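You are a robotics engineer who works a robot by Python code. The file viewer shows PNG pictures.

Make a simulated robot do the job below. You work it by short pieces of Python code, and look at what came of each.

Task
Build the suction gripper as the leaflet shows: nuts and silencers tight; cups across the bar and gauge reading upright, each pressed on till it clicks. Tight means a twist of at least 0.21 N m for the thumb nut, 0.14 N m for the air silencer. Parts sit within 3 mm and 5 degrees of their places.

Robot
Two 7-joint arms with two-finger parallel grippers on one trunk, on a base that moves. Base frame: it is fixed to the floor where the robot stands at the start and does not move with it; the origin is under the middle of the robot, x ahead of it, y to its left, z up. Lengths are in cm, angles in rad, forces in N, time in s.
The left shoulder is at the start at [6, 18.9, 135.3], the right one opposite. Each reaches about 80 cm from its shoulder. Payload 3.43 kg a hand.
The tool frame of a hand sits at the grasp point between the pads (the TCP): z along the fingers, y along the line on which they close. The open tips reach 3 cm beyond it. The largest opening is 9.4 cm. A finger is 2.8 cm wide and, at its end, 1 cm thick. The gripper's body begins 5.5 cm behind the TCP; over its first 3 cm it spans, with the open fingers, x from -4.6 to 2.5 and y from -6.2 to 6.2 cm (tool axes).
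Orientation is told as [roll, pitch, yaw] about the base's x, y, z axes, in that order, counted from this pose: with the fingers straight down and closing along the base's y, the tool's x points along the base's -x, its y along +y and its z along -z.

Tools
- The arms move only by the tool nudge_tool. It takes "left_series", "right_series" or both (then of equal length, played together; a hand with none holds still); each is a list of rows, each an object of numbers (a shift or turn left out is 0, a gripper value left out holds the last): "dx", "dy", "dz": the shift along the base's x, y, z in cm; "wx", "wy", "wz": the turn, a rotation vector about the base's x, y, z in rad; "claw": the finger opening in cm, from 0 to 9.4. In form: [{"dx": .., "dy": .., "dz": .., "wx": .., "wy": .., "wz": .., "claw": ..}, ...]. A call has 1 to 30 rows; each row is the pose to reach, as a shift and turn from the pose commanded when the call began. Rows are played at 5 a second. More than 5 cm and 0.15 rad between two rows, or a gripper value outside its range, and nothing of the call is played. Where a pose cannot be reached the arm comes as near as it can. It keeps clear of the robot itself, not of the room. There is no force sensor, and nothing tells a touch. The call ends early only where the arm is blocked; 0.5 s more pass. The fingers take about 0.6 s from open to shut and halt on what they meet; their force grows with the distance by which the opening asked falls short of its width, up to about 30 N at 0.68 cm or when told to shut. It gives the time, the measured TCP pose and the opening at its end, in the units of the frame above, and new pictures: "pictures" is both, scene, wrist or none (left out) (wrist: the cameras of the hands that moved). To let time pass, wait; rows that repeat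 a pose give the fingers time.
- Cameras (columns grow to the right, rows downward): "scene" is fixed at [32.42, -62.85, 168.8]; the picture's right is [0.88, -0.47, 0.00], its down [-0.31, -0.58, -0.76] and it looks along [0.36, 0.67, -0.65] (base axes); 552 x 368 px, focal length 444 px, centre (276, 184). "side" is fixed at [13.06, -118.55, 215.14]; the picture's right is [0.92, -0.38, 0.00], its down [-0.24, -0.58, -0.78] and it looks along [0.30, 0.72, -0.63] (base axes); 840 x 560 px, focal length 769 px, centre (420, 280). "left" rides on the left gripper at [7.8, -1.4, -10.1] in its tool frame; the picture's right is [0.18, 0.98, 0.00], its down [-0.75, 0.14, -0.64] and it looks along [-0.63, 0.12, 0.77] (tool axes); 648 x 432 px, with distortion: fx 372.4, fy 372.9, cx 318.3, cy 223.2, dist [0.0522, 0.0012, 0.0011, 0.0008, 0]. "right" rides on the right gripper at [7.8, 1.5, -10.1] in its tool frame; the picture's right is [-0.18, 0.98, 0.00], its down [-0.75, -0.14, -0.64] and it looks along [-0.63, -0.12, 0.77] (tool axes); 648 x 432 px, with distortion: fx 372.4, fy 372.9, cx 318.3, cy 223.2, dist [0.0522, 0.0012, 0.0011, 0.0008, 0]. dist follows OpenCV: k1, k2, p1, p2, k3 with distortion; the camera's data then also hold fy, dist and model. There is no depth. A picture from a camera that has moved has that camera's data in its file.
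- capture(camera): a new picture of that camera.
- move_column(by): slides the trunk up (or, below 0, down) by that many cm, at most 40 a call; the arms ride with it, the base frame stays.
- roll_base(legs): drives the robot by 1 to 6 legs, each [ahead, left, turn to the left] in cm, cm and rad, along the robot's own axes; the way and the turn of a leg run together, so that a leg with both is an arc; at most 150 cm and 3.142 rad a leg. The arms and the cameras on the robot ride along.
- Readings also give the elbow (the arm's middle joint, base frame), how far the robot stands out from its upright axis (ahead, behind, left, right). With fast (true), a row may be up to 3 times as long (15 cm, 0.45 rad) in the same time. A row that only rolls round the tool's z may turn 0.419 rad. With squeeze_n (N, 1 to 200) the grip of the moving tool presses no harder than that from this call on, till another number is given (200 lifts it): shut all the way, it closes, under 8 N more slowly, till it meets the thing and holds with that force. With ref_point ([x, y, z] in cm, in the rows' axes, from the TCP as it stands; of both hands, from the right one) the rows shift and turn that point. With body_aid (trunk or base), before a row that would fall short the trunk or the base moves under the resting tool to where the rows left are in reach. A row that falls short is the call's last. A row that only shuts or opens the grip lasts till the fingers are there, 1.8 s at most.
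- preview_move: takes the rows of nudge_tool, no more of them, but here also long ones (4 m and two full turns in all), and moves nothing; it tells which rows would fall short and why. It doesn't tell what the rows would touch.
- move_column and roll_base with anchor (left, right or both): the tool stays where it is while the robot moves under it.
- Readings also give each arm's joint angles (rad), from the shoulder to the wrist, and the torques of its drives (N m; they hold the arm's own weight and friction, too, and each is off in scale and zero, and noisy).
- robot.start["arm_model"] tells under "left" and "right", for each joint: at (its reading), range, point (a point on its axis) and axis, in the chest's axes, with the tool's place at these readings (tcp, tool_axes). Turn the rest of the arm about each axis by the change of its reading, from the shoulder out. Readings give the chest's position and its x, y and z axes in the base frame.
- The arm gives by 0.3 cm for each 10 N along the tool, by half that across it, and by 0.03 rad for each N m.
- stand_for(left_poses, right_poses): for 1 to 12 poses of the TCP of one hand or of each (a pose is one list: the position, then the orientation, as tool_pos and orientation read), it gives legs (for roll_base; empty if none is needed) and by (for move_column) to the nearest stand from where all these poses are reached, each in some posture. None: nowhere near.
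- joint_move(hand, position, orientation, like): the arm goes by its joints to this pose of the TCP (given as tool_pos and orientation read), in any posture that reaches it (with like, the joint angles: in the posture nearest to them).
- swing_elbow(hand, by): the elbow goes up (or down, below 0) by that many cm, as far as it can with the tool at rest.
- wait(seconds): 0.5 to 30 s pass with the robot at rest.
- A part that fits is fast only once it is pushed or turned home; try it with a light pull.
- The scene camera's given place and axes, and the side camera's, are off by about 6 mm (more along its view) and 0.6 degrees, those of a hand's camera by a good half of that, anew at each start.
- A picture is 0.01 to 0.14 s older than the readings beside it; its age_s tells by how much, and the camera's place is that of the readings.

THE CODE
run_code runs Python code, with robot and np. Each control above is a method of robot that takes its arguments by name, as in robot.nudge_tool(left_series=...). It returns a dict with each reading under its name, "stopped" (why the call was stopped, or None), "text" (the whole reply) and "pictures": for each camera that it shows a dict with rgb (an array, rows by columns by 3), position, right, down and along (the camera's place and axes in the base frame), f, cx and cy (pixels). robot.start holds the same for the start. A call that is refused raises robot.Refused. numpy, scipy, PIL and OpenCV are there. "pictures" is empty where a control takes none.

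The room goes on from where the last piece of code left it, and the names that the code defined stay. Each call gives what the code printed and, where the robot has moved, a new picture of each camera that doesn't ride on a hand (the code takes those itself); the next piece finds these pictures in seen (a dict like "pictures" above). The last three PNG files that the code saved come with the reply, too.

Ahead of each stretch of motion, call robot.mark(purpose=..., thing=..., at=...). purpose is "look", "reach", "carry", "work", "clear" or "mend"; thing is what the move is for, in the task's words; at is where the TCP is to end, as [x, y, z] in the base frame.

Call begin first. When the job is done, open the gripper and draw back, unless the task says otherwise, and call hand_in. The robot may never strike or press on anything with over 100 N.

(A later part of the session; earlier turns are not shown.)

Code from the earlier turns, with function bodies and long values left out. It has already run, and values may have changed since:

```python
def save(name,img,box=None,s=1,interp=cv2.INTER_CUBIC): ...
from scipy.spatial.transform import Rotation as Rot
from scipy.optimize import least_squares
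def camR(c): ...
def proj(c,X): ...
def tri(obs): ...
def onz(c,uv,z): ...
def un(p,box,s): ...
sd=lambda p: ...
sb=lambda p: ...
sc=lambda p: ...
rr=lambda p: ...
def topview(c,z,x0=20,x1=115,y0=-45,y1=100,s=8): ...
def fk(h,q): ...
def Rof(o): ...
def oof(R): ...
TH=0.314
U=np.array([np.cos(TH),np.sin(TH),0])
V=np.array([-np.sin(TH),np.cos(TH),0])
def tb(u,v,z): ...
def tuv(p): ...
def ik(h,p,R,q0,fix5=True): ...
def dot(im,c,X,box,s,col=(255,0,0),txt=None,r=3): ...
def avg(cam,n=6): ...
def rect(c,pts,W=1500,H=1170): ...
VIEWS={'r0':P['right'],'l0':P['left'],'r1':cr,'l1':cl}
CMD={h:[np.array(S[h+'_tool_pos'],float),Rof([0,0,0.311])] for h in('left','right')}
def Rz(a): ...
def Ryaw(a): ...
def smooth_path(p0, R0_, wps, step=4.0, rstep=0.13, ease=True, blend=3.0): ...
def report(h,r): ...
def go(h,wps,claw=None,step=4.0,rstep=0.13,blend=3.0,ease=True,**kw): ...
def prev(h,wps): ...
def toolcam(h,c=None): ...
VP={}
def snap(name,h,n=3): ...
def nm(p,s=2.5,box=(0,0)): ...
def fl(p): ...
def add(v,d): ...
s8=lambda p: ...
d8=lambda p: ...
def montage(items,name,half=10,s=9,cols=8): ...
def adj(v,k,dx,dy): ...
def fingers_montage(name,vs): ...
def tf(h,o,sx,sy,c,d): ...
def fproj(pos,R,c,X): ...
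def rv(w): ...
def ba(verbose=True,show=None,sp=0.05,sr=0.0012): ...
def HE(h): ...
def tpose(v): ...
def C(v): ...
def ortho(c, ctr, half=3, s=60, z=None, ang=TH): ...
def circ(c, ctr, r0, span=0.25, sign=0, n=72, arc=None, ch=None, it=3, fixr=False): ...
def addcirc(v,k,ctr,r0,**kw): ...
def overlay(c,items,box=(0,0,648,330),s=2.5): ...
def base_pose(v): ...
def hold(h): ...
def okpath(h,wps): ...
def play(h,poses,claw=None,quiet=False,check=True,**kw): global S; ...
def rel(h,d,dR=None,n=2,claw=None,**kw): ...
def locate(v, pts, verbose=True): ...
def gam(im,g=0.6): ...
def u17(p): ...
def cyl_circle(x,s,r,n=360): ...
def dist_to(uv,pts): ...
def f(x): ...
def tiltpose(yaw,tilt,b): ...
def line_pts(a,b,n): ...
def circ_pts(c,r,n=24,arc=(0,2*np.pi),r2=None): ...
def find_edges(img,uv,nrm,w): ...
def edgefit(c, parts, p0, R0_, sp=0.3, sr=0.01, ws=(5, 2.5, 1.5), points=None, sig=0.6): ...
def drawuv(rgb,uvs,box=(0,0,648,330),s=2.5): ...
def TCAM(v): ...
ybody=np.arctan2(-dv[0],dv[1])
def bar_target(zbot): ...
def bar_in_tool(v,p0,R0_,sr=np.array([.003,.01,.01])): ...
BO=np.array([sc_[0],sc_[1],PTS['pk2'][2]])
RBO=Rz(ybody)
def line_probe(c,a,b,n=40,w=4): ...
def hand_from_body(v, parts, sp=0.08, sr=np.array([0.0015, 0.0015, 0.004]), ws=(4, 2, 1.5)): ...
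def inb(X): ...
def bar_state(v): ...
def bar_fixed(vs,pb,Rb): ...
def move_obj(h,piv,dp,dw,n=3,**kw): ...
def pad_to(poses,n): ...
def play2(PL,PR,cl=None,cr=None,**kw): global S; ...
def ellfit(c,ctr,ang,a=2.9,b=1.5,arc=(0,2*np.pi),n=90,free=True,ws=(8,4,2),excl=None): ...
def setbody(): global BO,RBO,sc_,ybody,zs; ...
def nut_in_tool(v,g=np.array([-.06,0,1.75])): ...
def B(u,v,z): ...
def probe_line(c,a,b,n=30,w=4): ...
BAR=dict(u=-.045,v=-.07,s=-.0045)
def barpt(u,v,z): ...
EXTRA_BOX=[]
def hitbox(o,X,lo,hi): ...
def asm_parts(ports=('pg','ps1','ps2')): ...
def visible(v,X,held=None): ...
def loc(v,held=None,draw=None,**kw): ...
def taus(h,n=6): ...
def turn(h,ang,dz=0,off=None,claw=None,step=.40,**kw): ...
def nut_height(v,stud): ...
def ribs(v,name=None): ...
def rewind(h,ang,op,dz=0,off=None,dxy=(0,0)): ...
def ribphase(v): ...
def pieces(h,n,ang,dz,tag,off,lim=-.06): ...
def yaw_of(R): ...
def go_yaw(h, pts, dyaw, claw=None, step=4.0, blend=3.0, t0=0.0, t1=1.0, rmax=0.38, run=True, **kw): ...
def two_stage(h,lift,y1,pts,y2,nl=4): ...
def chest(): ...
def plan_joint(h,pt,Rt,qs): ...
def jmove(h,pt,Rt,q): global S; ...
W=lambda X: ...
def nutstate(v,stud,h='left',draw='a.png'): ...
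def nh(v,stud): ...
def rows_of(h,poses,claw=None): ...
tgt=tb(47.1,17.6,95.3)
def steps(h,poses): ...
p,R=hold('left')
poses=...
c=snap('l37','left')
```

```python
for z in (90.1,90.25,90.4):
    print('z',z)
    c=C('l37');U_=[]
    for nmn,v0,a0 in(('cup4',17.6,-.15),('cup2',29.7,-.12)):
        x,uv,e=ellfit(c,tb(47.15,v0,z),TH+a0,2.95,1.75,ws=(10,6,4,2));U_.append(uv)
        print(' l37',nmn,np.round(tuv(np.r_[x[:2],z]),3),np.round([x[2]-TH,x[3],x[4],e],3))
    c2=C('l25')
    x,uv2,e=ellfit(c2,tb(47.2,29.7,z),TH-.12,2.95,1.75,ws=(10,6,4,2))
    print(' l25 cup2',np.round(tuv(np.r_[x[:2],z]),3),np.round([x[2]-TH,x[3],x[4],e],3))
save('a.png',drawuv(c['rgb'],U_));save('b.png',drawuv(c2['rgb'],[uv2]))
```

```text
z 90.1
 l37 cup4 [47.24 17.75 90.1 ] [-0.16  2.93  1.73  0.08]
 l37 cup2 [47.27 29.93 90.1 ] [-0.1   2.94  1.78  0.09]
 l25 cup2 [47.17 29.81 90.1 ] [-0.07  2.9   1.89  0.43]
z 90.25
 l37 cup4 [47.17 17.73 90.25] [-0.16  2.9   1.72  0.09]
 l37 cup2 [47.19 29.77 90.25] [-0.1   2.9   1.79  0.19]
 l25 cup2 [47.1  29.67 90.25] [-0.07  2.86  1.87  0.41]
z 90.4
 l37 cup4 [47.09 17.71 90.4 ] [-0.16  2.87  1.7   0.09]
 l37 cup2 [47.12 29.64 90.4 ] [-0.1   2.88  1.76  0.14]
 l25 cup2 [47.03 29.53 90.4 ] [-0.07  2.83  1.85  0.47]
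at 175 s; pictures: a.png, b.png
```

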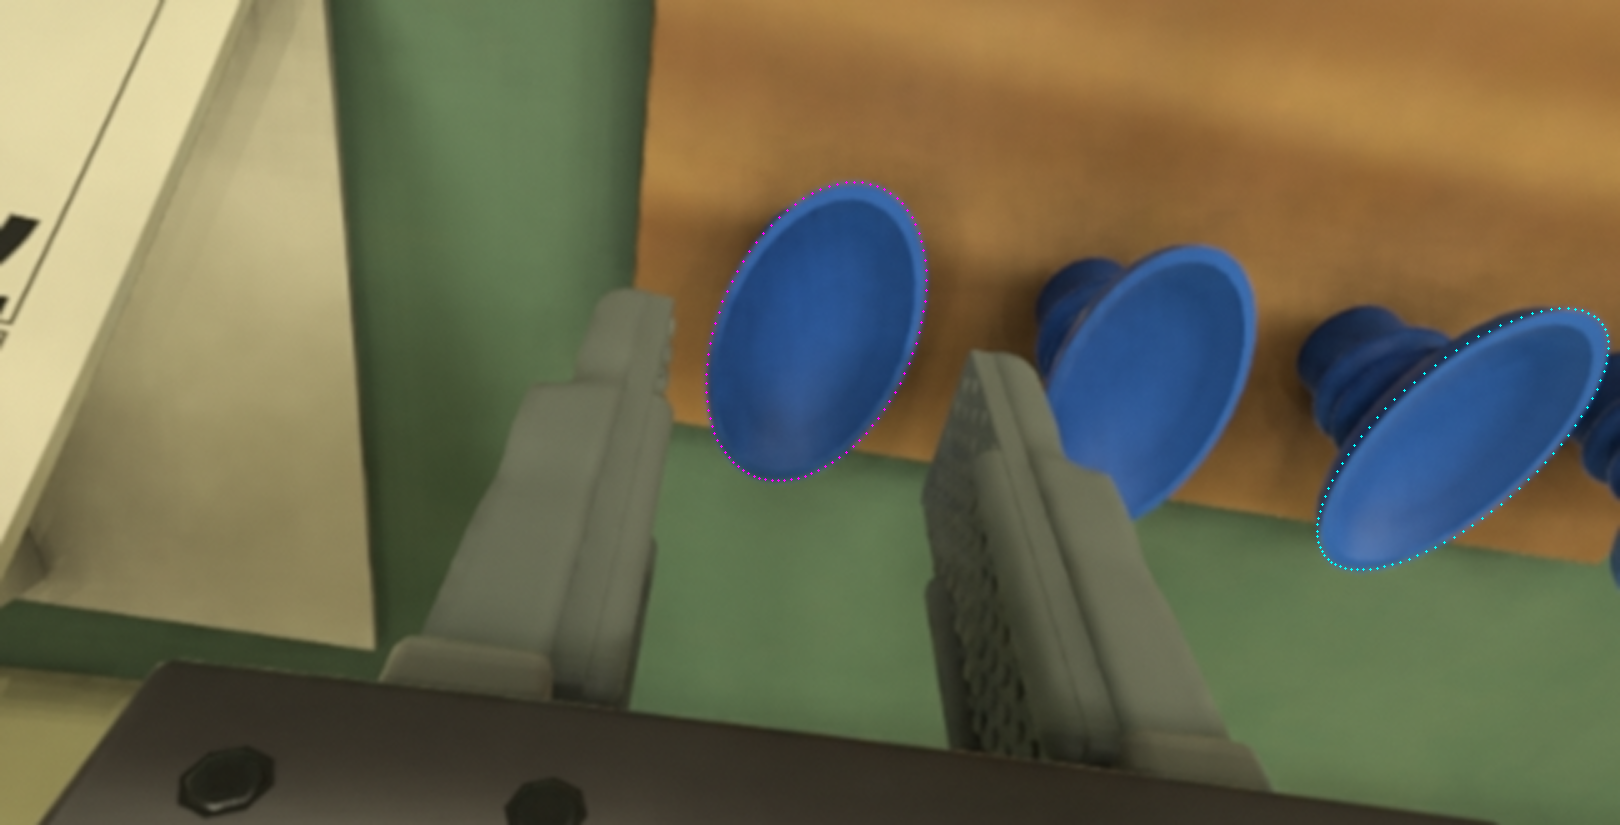

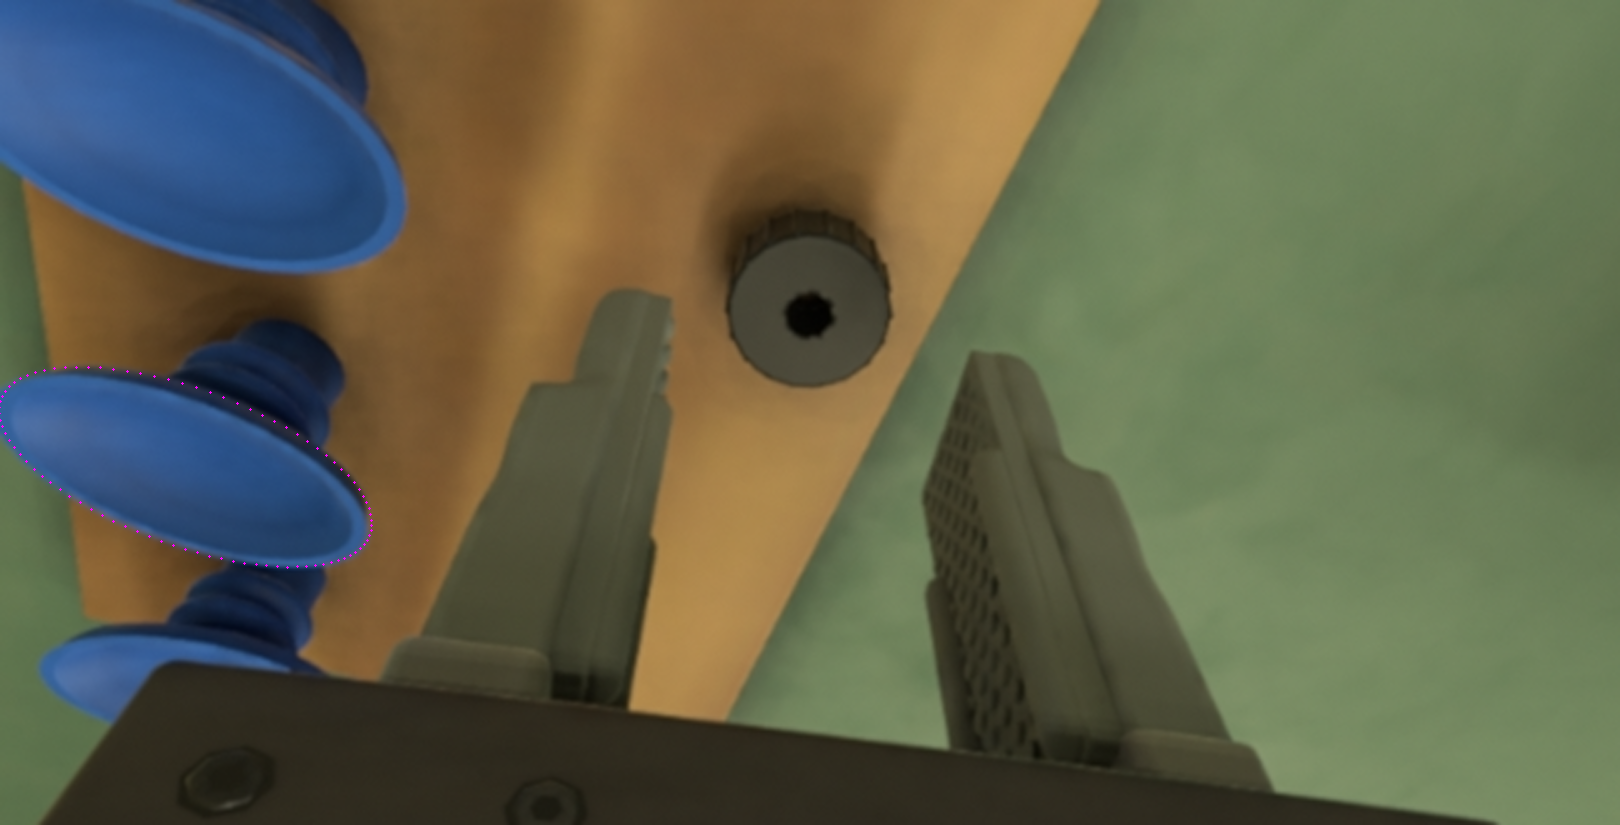

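```python
G=tb(47.17,17.73,90.8);RG=Ryaw(TH-.16)
p,R=hold('left')
play('left',[(p+(G-p)*np.array([s,s,t]),rv([0,0,-.16*s])@R) for s,t in((.6,.2),(1,.5),(1,.82),(1,1))],4.3)
c=snap('l38','left')
for z in (90.1,90.25,90.4):
    x,uv,e=ellfit(C('l38'),tb(47.17,17.73,z),TH-.16,2.9,1.72,ws=(10,6,4,2))
    print(' l38',np.round(tuv(np.r_[x[:2],z]),3),[round(float(a),3) for a in(x[2]-TH,x[3],x[4],e)])
    x,_,e=ellfit(C('l37'),tb(47.17,17.73,z),TH-.16,2.9,1.72,ws=(10,6,4,2))
    print(' l37',np.round(tuv(np.r_[x[:2],z]),3),[round(float(a),3) for a in(x[2]-TH,x[3],x[4],e)])
save('a.png',drawuv(c['rgb'],[uv]))
```

```text
left t 176.1 pos [78.83 45.71 90.86] err [-0.16 -0.02  0.06] rerr [-2.  1. -1.] open 4.29 stop None
   q [-0.155, 1.463, 0.34, 0.691, 0.003, 0.648, -0.003] tau [0.52, -18.31, -9.08, -2.52, 0.03, -0.18, 0.05]
l38 cam-derived TCP [78.96 45.77 90.76] minus cmd [-0.02  0.04 -0.04] [ 0.1  1.2 -0.2]
 l38 [47.3  17.71 90.1 ] [-0.155, 2.963, 1.738, 0.125]
 l37 [47.24 17.75 90.1 ] [-0.159, 2.93, 1.734, 0.082]
 l38 [47.19 17.71 90.25] [-0.156, 2.921, 1.713, 0.115]
 l37 [47.17 17.73 90.25] [-0.159, 2.901, 1.717, 0.08]
 l38 [47.08 17.7  90.4 ] [-0.156, 2.878, 1.689, 0.118]
 l37 [47.09 17.71 90.4 ] [-0.159, 2.871, 1.699, 0.083]
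at 176 s; pictures: scene, side, a.png
```

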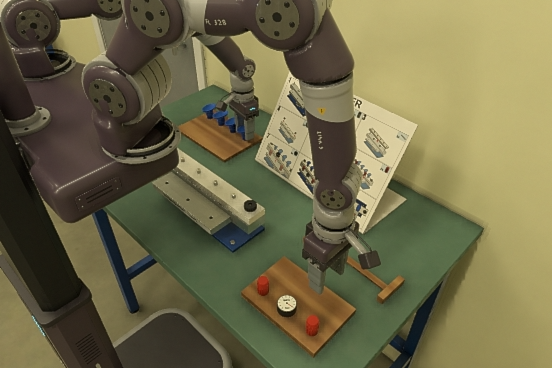

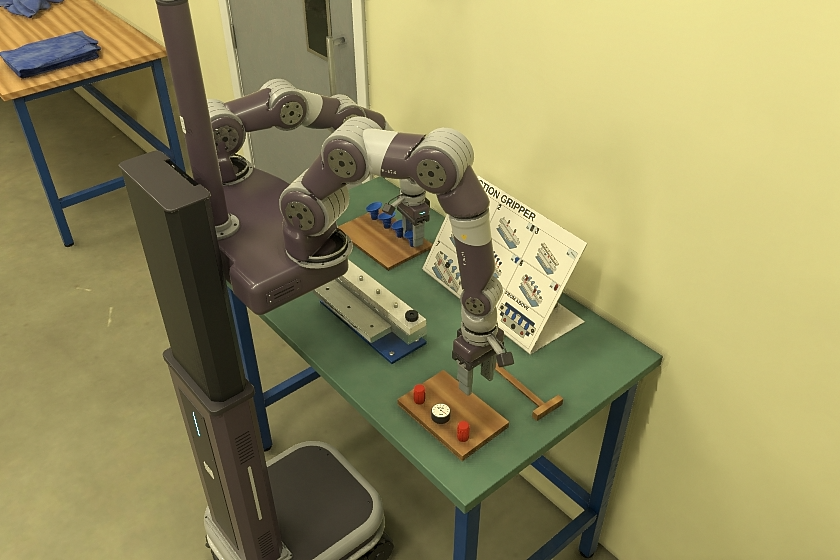

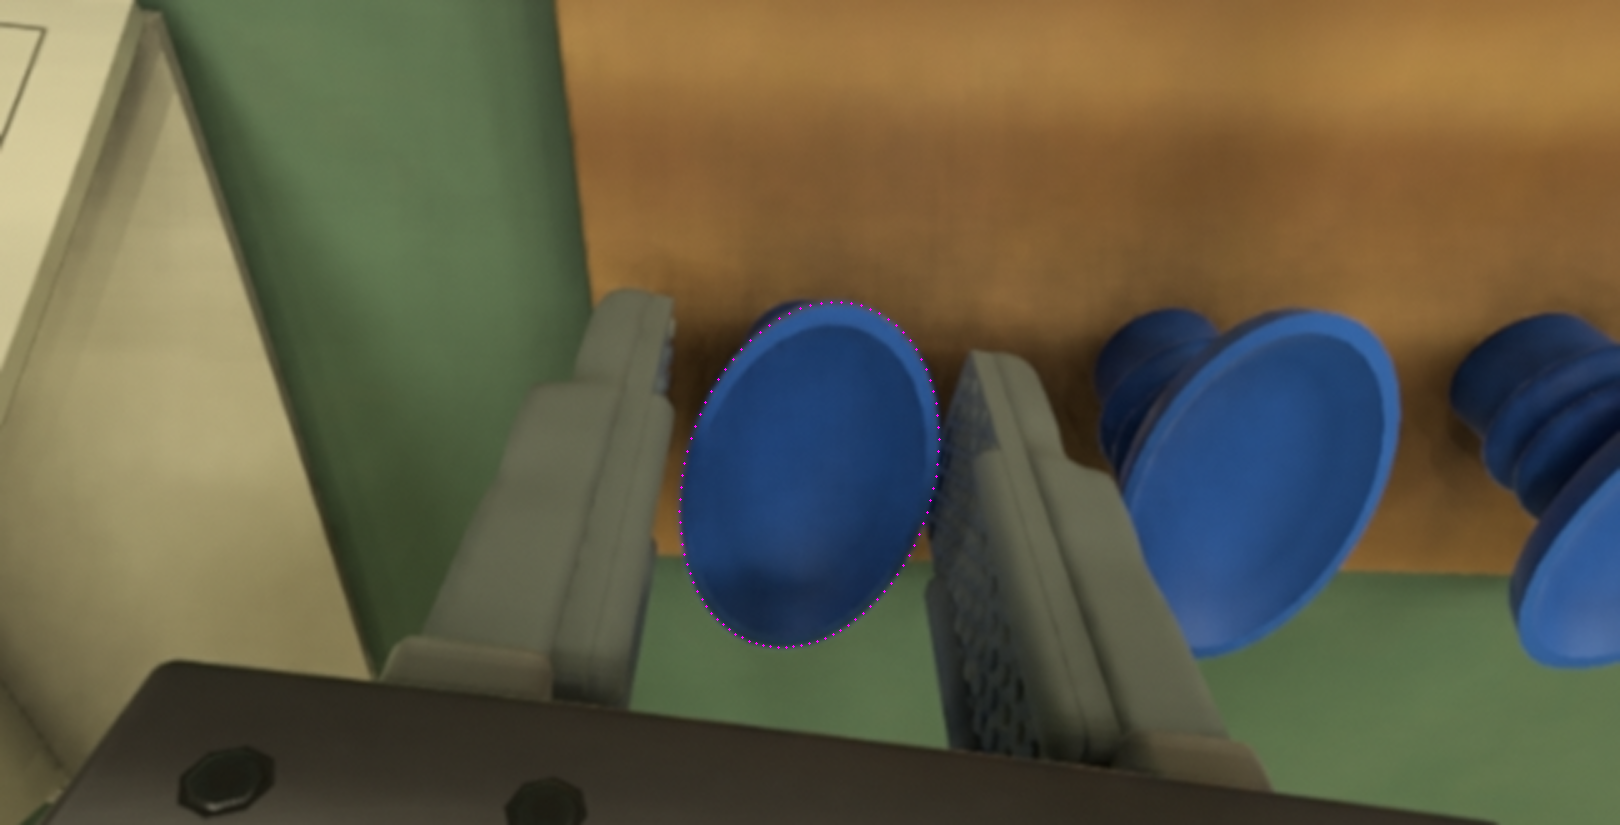

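```python
play('left',[hold('left')],0,squeeze_n=22)
c=snap('l39','left')
def lipfit(v,x0=None,a=2.9,b=1.7,base=False,draw=None,fixz=None):
    # 5-dof pose (+ spin) of the held cup's lip in the tool frame
    t=TCAM(v);tR=camR(t);th=np.linspace(0,2*np.pi,120,endpoint=False)
    x=np.array([0,0,.5,0,0,0.]) if x0 is None else np.array(x0,float)
    P=lambda x,th:x[:3]+np.stack([a*np.cos(th),b*np.sin(th),0*th],1)@rv(x[3:]).T
    pj=lambda X:fproj(t['position'],tR,t,X)
    img=t['rgb'].astype(np.float32);blue=np.clip((img[...,2]-img[...,0])/(img.sum(2)+30)*600+100,0,255);blue=np.dstack([blue]*3)
    for w in(8,4,2,2):
        uv=pj(P(x,th));d=pj(P(x,th+.01))-uv;d/=np.linalg.norm(d,axis=1)[:,None];nrm=np.stack([-d[:,1],d[:,0]],1)
        E,ok=find_edges(blue if w>2 else t['rgb'],uv,nrm,w)
        s=least_squares(lambda y:np.r_[((pj(P(y,th[ok]))-E[ok])*nrm[ok]).sum(1)/.3,y[3:5]/.2],x,loss='cauchy',f_scale=1.5);x=s.x
    sd=np.sqrt(np.diag(np.linalg.inv(s.jac.T@s.jac)))
    print(' lip',v,np.round(x[:3],3),np.round(x[3:]*1000),'sd',np.round(sd[:3],3),np.round(sd[3:]*1000),'med',round(float(np.median(np.abs(s.fun[:-2]))*.3),3))
    if draw:
        B=x[:3]+np.stack([1.0*np.cos(th),1.0*np.sin(th),0*th+4.05],1)@rv(x[3:]).T
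        save(draw,drawuv(t['rgb'],[pj(P(x,th)),pj(B[::3])],box=(220,80,430,290),s=5))
    return x
x38=lipfit('l38');x39=lipfit('l39',draw='a.png')
save('b.png',np.hstack([VIEWS['l38']['rgb'][80:290,220:430],VIEWS['l39']['rgb'][80:290,220:430]]),None,3.5)
```

```text
left t 177.0 pos [78.86 45.74 90.88] err [-0.13  0.01  0.08] rerr [ 0.  4. -0.] open 3.26 stop None
   q [-0.157, 1.466, 0.337, 0.688, 0.0, 0.654, 0.0] tau [0.36, -17.64, -9.19, -2.42, 0.04, -0.09, 0.12]
l39 cam-derived TCP [78.94 45.82 90.65] minus cmd [-0.05  0.09 -0.15] [1.3 5.3 1.3]
 lip l38 [-0.03 -0.05  0.48] [-4.  0. -2.] sd [0.19 0.01 0.31] [196.  38.  83.] med 0.1
 lip l39 [-0.01 -0.01  0.54] [-2. -8. -2.] sd [0.19 0.01 0.31] [196.  40.  81.] med 0.158
at 177 s; pictures: scene, side, a.png, b.png
```

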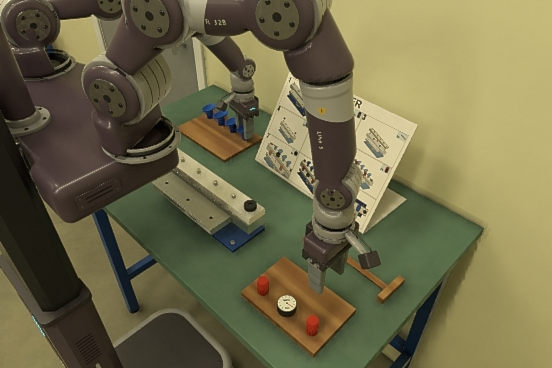

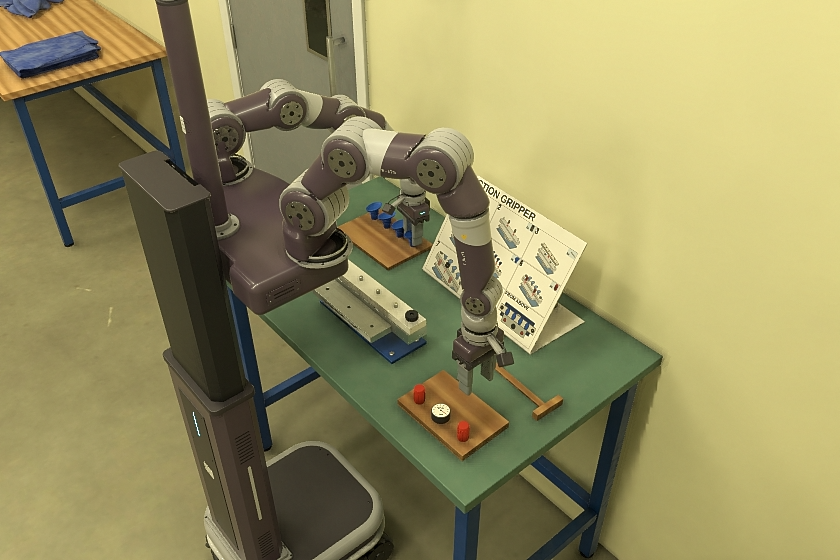

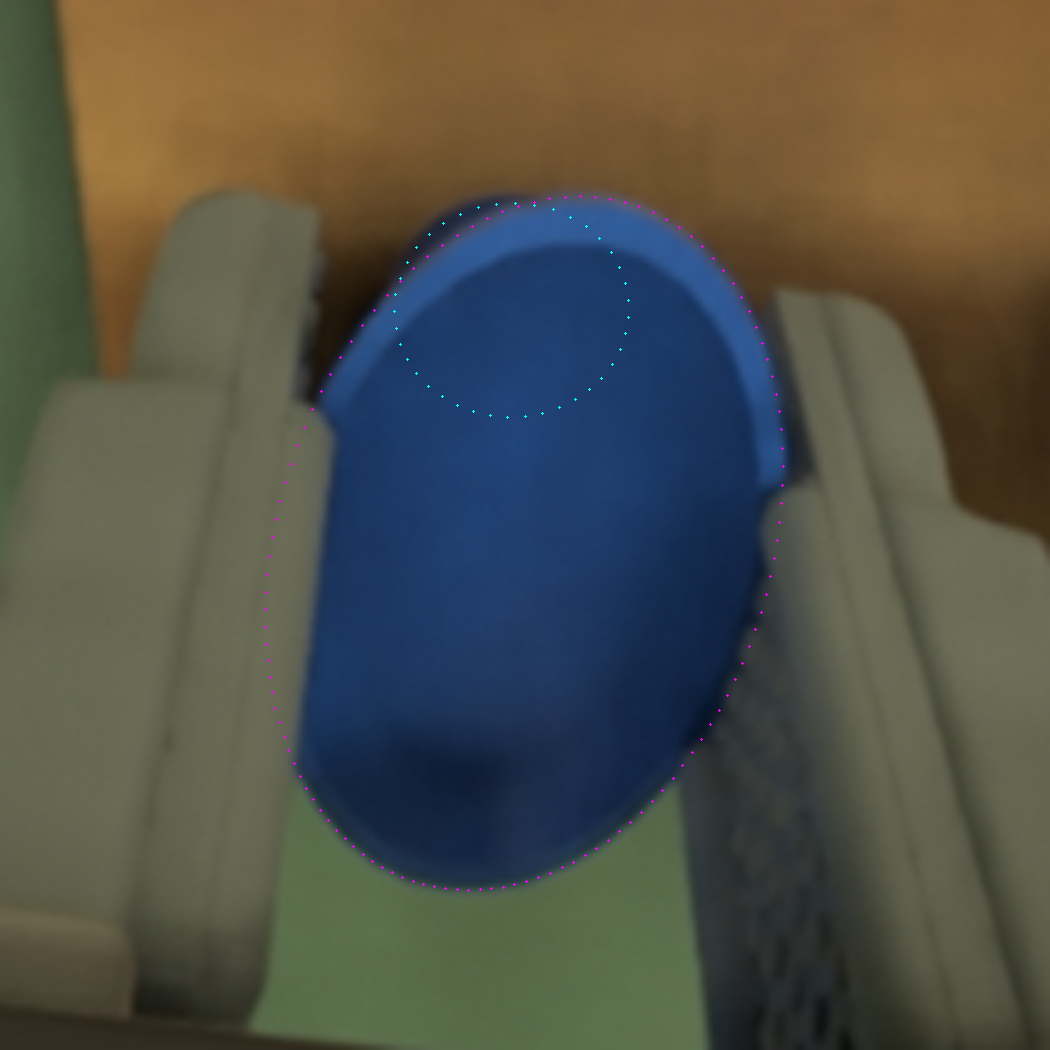

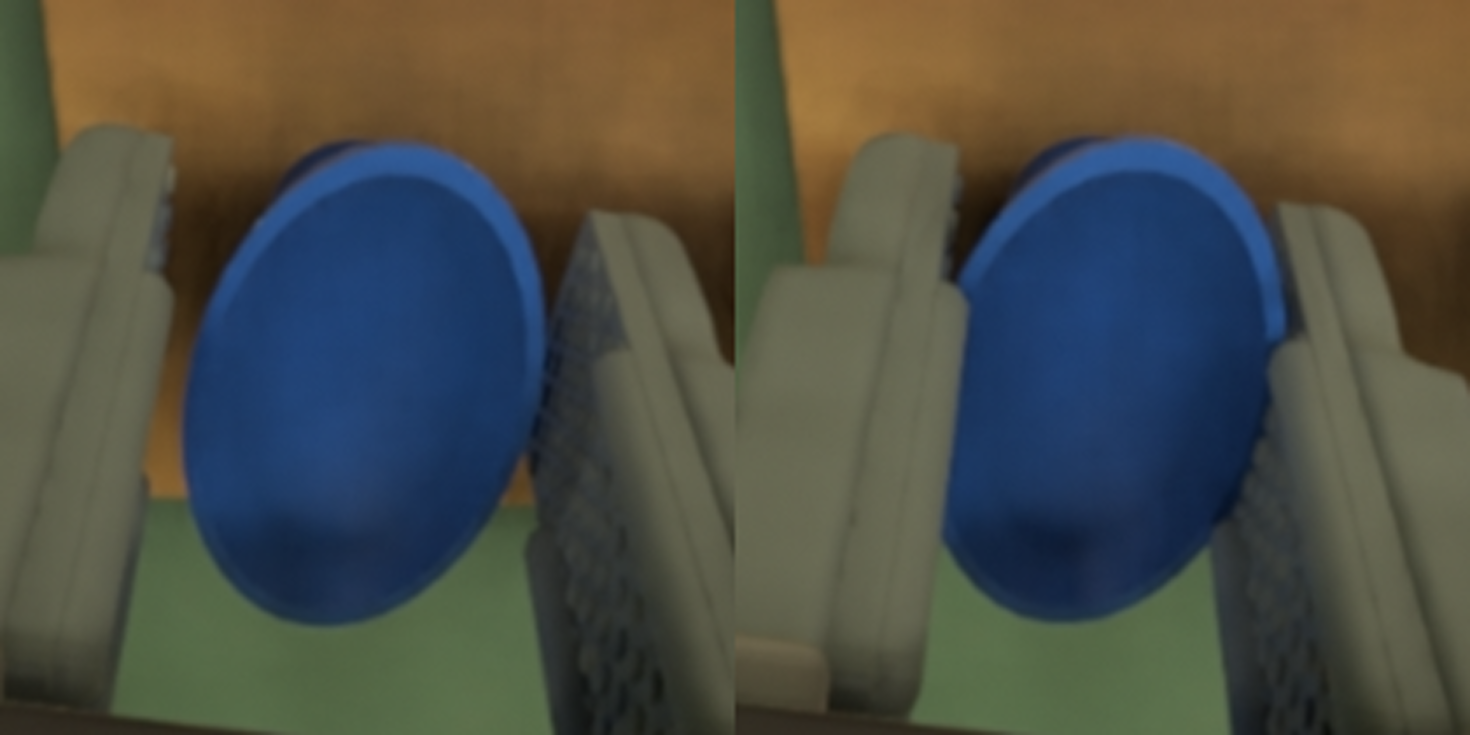

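```python
def wb(X): return BO+RBO@np.array(X,float)
PEG={k:wb(barpt(0,v,2.92)) for k,v in zip((1,2,3,4),(10.05,3.35,-3.35,-10.05))}
print({k:np.round(tuv(p),2) for k,p in PEG.items()})
ybar=ybody-BAR['s']; print(ybody,ybar)
RB=Ryaw(ybar)
p,R=hold('left')
for zz in(103,103.3,103.6,104):
    hv=np.r_[PEG[4][:2],zz]
    poses=smooth_path(p,R,[(p+[0,0,3],R),(tb(38,12,99),RB),(hv+U*7+V*3+[0,0,.5],RB),(hv,RB)],step=4.3,blend=3)
    print(zz,len(poses),okpath('left',poses))
```

```text
{1: array([18.68, 10.49, 97.91]), 2: array([18.69,  3.79, 97.91]), 3: array([18.7 , -2.91, 97.91]), 4: array([18.71, -9.61, 97.91])}
0.31072205980713147 0.31522205980713147
103 13 (True, 'every row is in reach')
103.3 13 (True, 'every row is in reach')
103.6 13 (True, 'every row is in reach')
104 13 (True, 'every row is in reach')
at 177 s; pictures: scene, side
```

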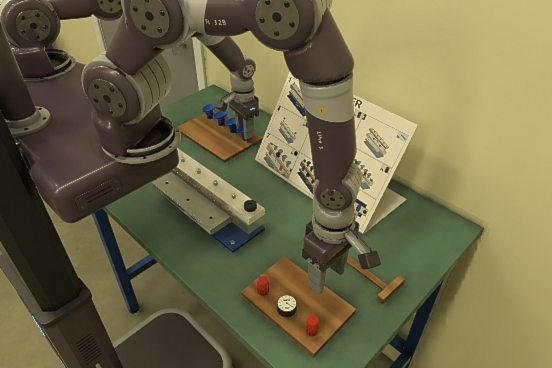

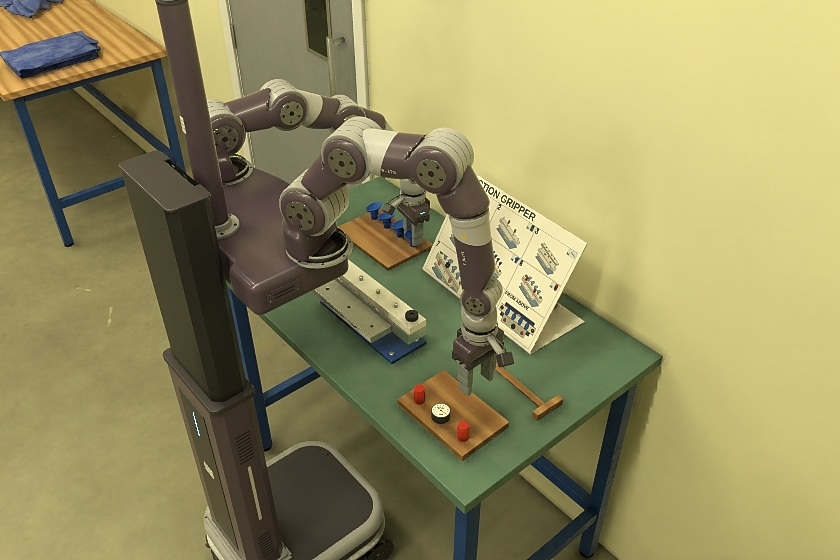

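```python
hv=np.r_[PEG[4][:2],103.25]
poses=smooth_path(p,R,[(p+[0,0,3],R),(tb(38,12,99),RB),(hv+U*7+V*3+[0,0,.5],RB),(hv,RB)],step=4.3,blend=3)
print(steps('left',poses))
robot.mark(purpose='carry',thing='cup',at=[float(x) for x in np.r_[PEG[4][:2],101.4]])
play('left',poses)
c=snap('l40','left')
x40=lipfit('l40',x39,draw='a.png')
CUPBOX=([-3.1,-1.9,.3],[3.1,1.9,1.2])
ph,Rh=loc('l40',([-3.1,-1.9,.3],[3.1,1.9,3.5]),'b.png',sp=.12)
print(inb(ph),yaw_of(Rh)-ybar,Rh[:,2])
```

```text
[(1.93, 0.0), (3.44, 0.039), (3.93, 0.053), (3.9, 0.053), (3.81, 0.016), (3.9, 0.0), (3.9, 0.0), (3.9, 0.0), (3.9, 0.0), (3.82, 0.0), (3.75, 0.0), (2.91, 0.0), (1.41, 0.0)]
left t 180.2 pos [ 60.28  10.97 103.27] err [-0.08  0.03  0.02] rerr [ 0.  2. -0.] open 3.26 stop None
   q [-1.04, 0.705, 0.709, 1.304, 0.003, 0.422, 1.04] tau [0.72, -13.98, -9.35, -1.81, 0.02, -0.09, 0.1]
l40 cam-derived TCP [ 60.29  10.89 103.16] minus cmd [-0.07 -0.04 -0.09] [-0.1  2.5 -0.1]
 lip l40 [-0.08  0.01  0.62] [  6. -11.   1.] sd [0.2  0.01 0.32] [195.  44.  81.] med 0.171
  hand fit n 124 / 124 med 0.06 d [ 0.03 -0.04 -0.11] [-0.2 -0.1 -1.7] sd [0.01 0.02 0.03] [1.4 1.4 0.7]
[ -0.04 -10.15   8.13] -0.001804173238004192 [-0. -0. -1.]
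at 180 s; pictures: scene, side, a.png, b.png
```

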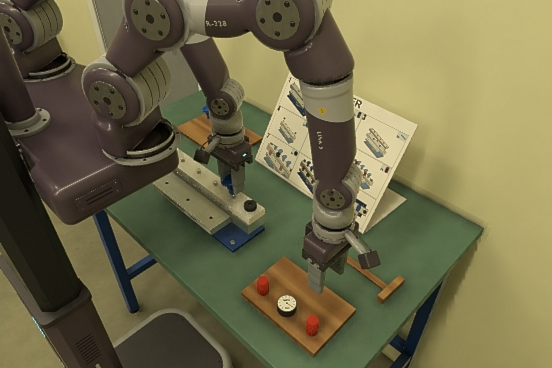

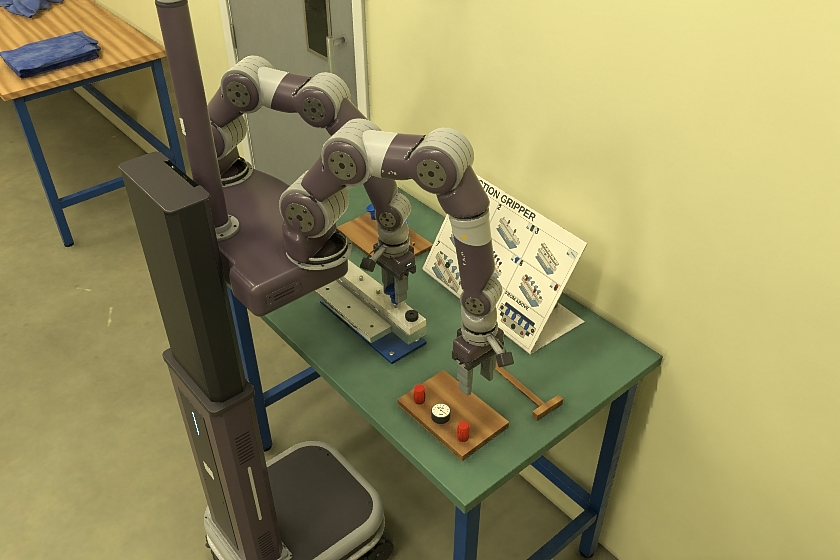

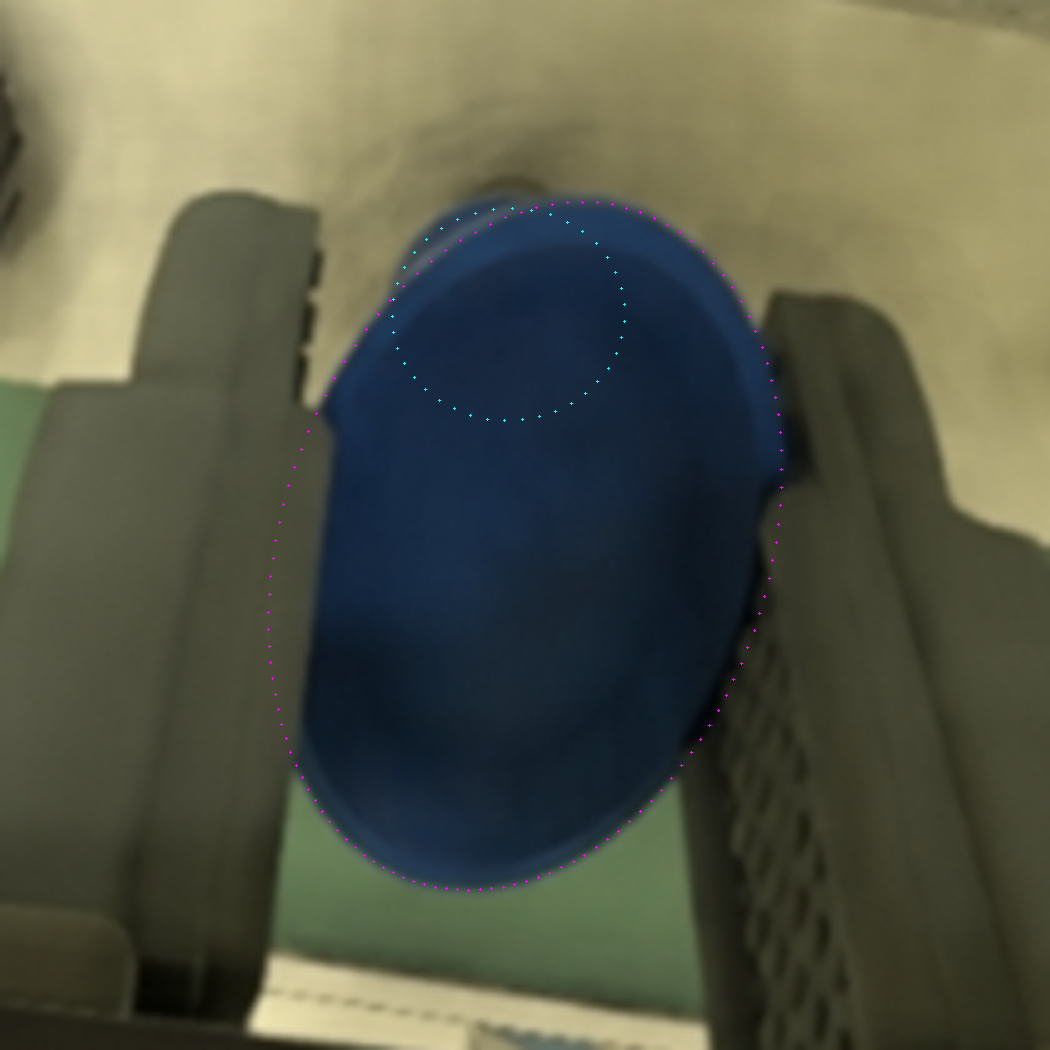

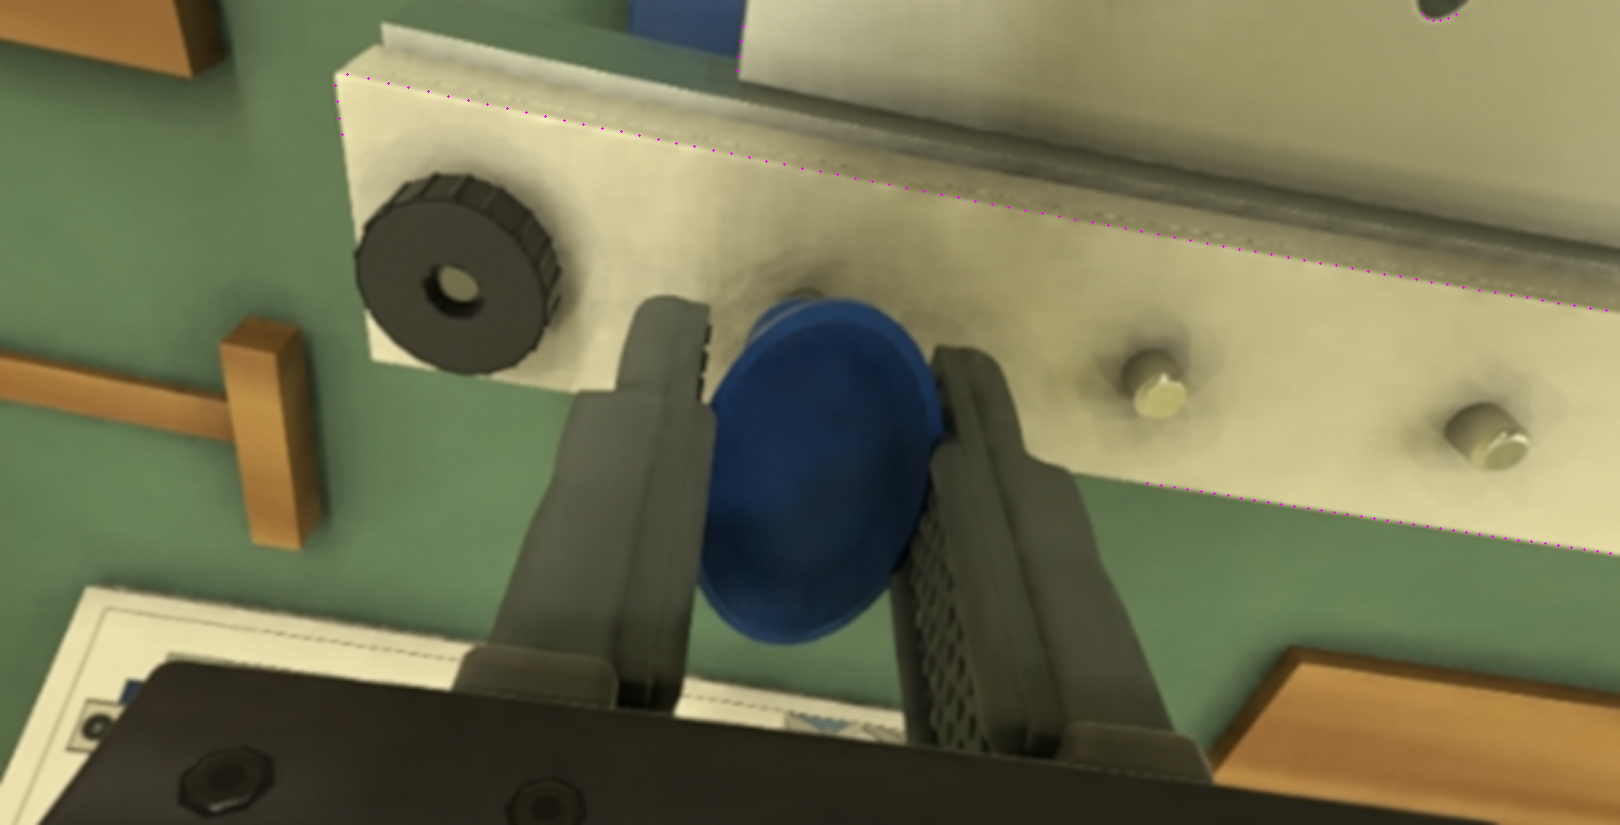

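```python
c=C('l40');items=[]
for k in(3,2):
    ctr,r,e=circ(c,PEG[k],.32,span=.15,sign=-1,arc=(ybar+np.pi-1.6,ybar+np.pi+1.6),fixr=False)
    print(k,np.round(inb(ctr)-inb(PEG[k]),3),r,e)
    items+=[(PEG[k],.315,(255,0,255)),(PEG[k]-[0,0,1.12],.47,(0,255,255))]
items+=[(PEG[4]-[0,0,1.12],.47,(0,255,255))]
save('a.png',overlay(c,items,box=(290,100,630,200),s=5))
print('hand - peg',inb(ph)-inb(PEG[4]))
for v in('l39','l40'):
    d=VIEWS[v]['rgb'][110:135,295:345]
save('b.png',np.vstack([VIEWS[v]['rgb'][105:150,285:385] for v in('l39','l40')]),None,10)
```

```text
3 [-0.05 -0.05  0.  ] 0.3584744233162603 0.009312542686921832
2 [-0.11 -0.14  0.  ] 0.3332816524229692 0.016657800504043863
hand - peg [-0.04 -0.03  5.21]
at 180 s; pictures: a.png, b.png
```

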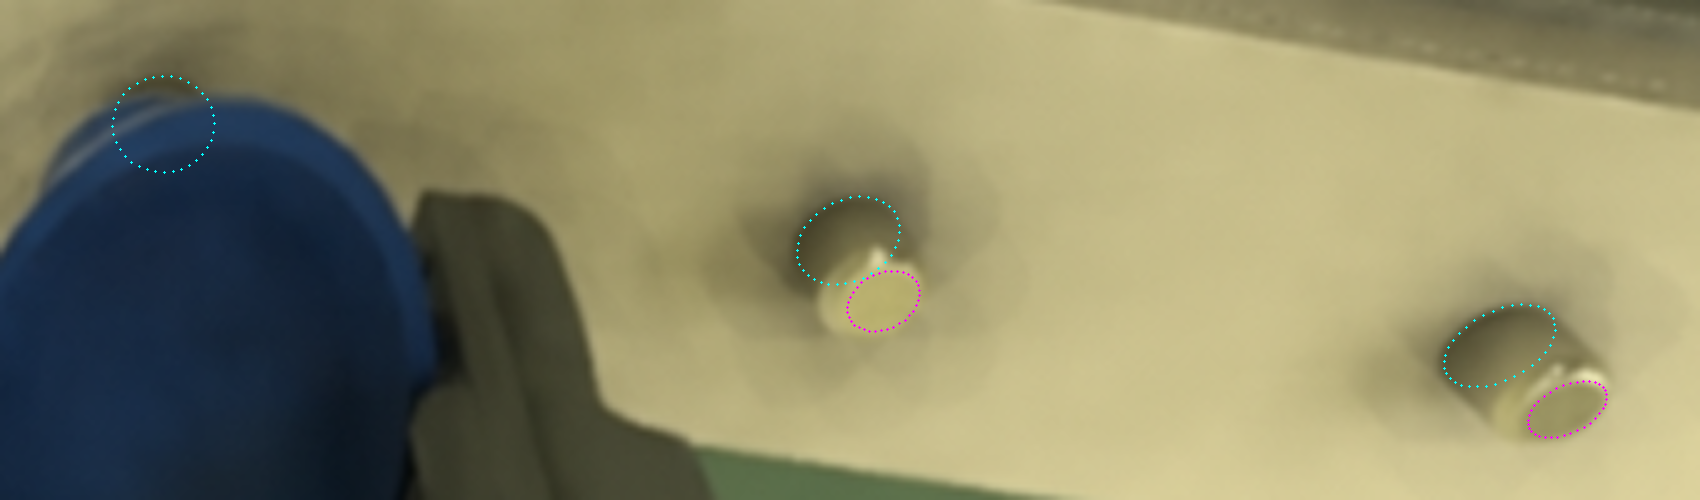

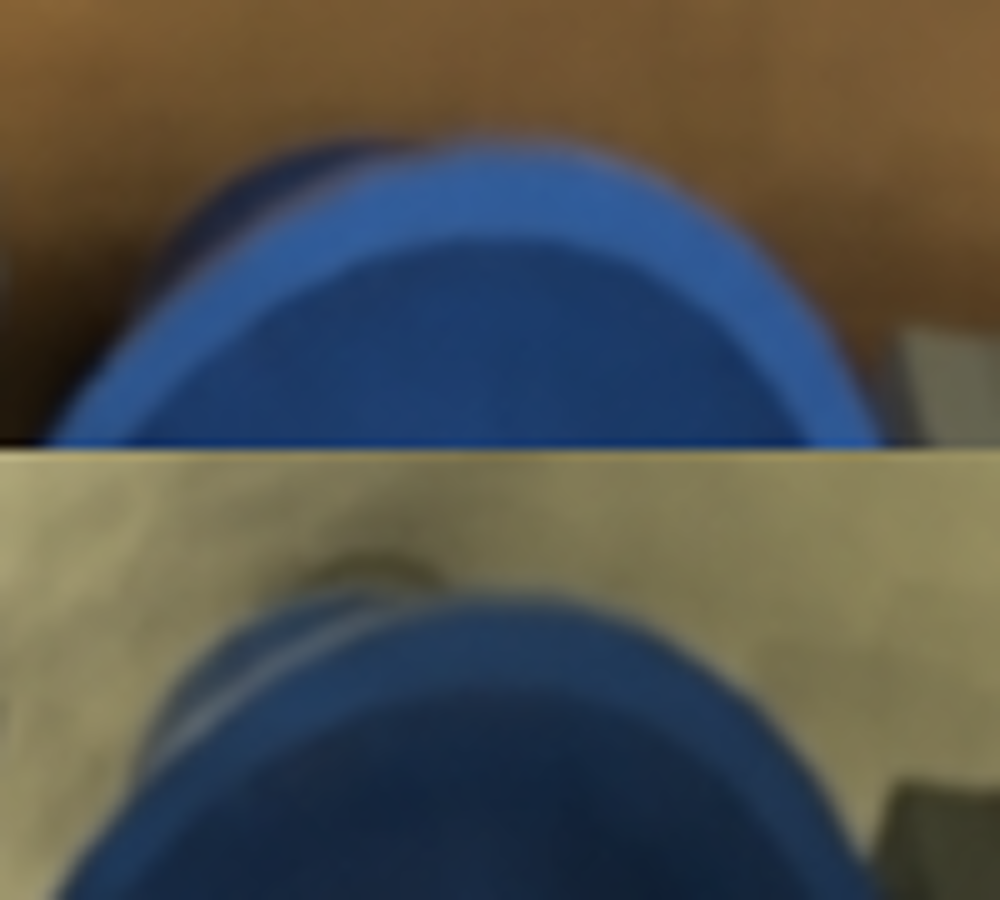

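```python
HB=([-3.1,-1.9,.3],[3.1,1.9,3.5])
def chk(name,k,draw=None,xl=None):
    c=snap(name,'left');VP[name]['cmd']=None
    ph,Rh=loc(name,HB,None,sp=.15);x=lipfit(name,x39 if xl is None else xl,draw=draw)
    print('  hand-peg',np.round(inb(ph)-inb(PEG[k]),3),'hand-cmd',np.round(inb(ph)-inb(CMD['left'][0]),3),'lip over bar',round(ph[2]-x[2]-(BO[2]+1.8),3))
    return ph,Rh,x
p,R=hold('left');d=.02*U+.04*V
play('left',[(p+d+[0,0,-.4],R),(p+d+[0,0,-.8],R),(p+d+[0,0,-1.1],R)])
ph,Rh,x=chk('l41',4,'a.png')
```

```text
left t 181.2 pos [ 60.34  11.02 102.11] err [-0.03  0.04 -0.04] rerr [ 0.  2. -0.] open 3.26 stop None
   q [-1.037, 0.74, 0.71, 1.283, 0.003, 0.407, 1.038] tau [0.05, -14.91, -8.49, -1.51, -0.02, -0.19, 0.14]
l41 cam-derived TCP [ 60.45  10.96 102.04] minus cmd [ 0.09 -0.02 -0.11] [ 0.4  2.2 -0.1]
  hand fit n 122 / 122 med 0.09 d [ 0.03 -0.04 -0.11] [-0.3  0.1 -1.1] sd [0.01 0.02 0.02] [1.4 1.4 0.7]
 lip l41 [-0.08  0.01  0.63] [  5. -12.   2.] sd [0.2  0.01 0.32] [195.  45.  81.] med 0.167
  hand-peg [ 0.07 -0.01  4.05] hand-cmd [ 0.05 -0.05 -0.19] lip over bar 4.545
at 181 s; pictures: scene, side, a.png
```

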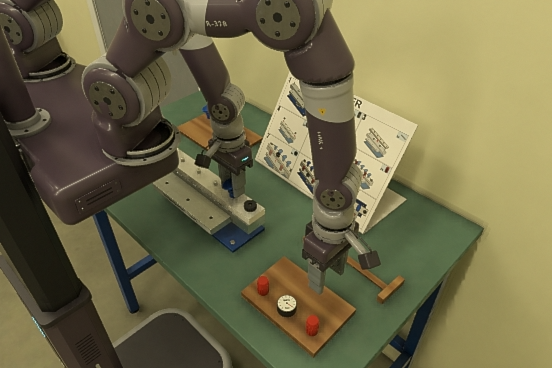

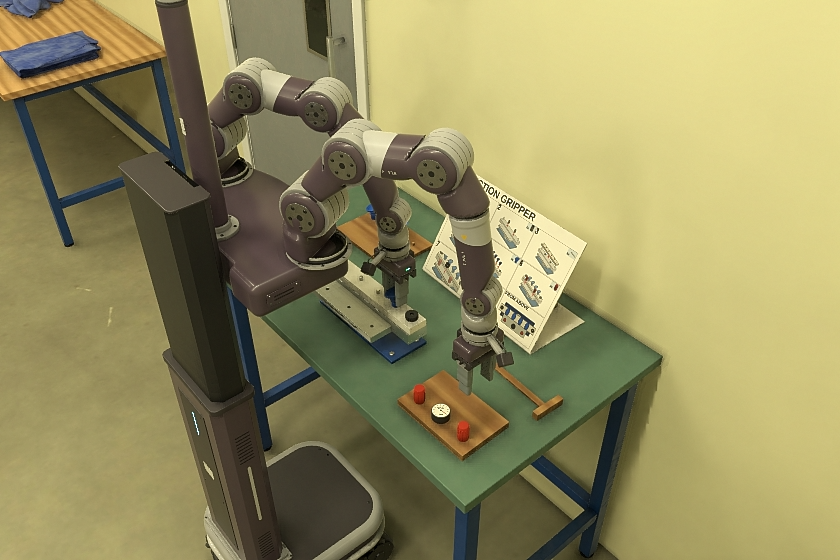

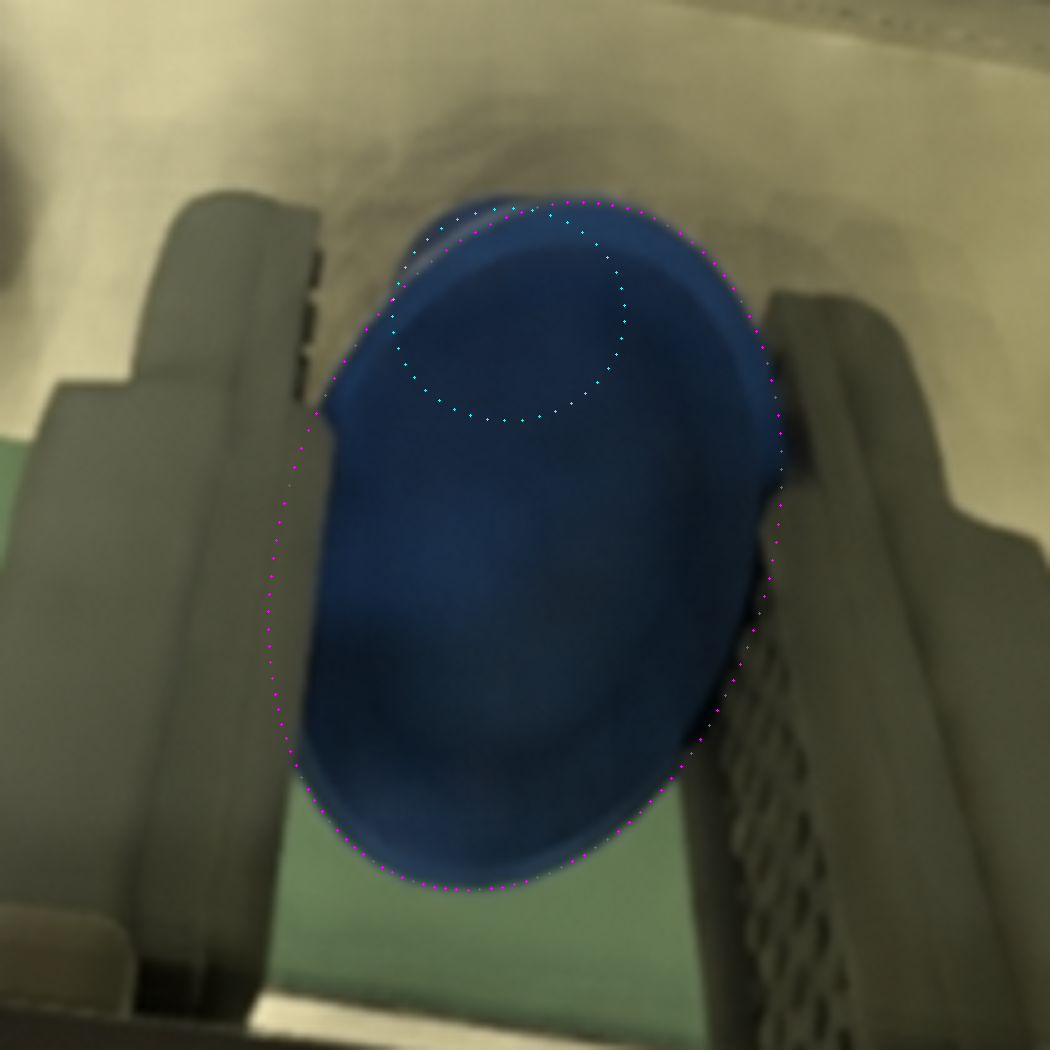

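```python
robot.mark(purpose='work',thing='cup',at=[float(x) for x in np.r_[PEG[4][:2],101.4]])
p,R=hold('left');d=-.04*U
play('left',[(p+d+[0,0,-.35],R),(p+d+[0,0,-.7],R),(p+d+[0,0,-.95],R)])
ph,Rh,x=chk('l42',4,'a.png')
```

```text
left t 182.0 pos [ 60.34  10.87 101.49] err [ 0.01 -0.1   0.29] rerr [ 2.  2. -0.] open 3.26 stop None
   q [-1.038, 0.757, 0.712, 1.272, -0.002, 0.4, 1.042] tau [-0.93, -10.02, -6.12, -0.53, 0.15, -0.31, 0.18]
l42 cam-derived TCP [ 60.51  10.91 101.54] minus cmd [ 0.18 -0.06  0.34] [ 3.1  0.5 -1.6]
  hand fit n 107 / 107 med 0.1 d [-0.03  0.06 -0.14] [-0.6  0.4 -0.6] sd [0.01 0.01 0.02] [1.5 1.4 0.8]
 lip l42 [-0.08  0.01  0.62] [  6. -10.   2.] sd [0.2  0.01 0.33] [195.  45.  81.] med 0.183
  hand-peg [0.04 0.   3.47] hand-cmd [ 0.06 -0.04  0.17] lip over bar 3.964
at 182 s; pictures: scene, side, a.png
```

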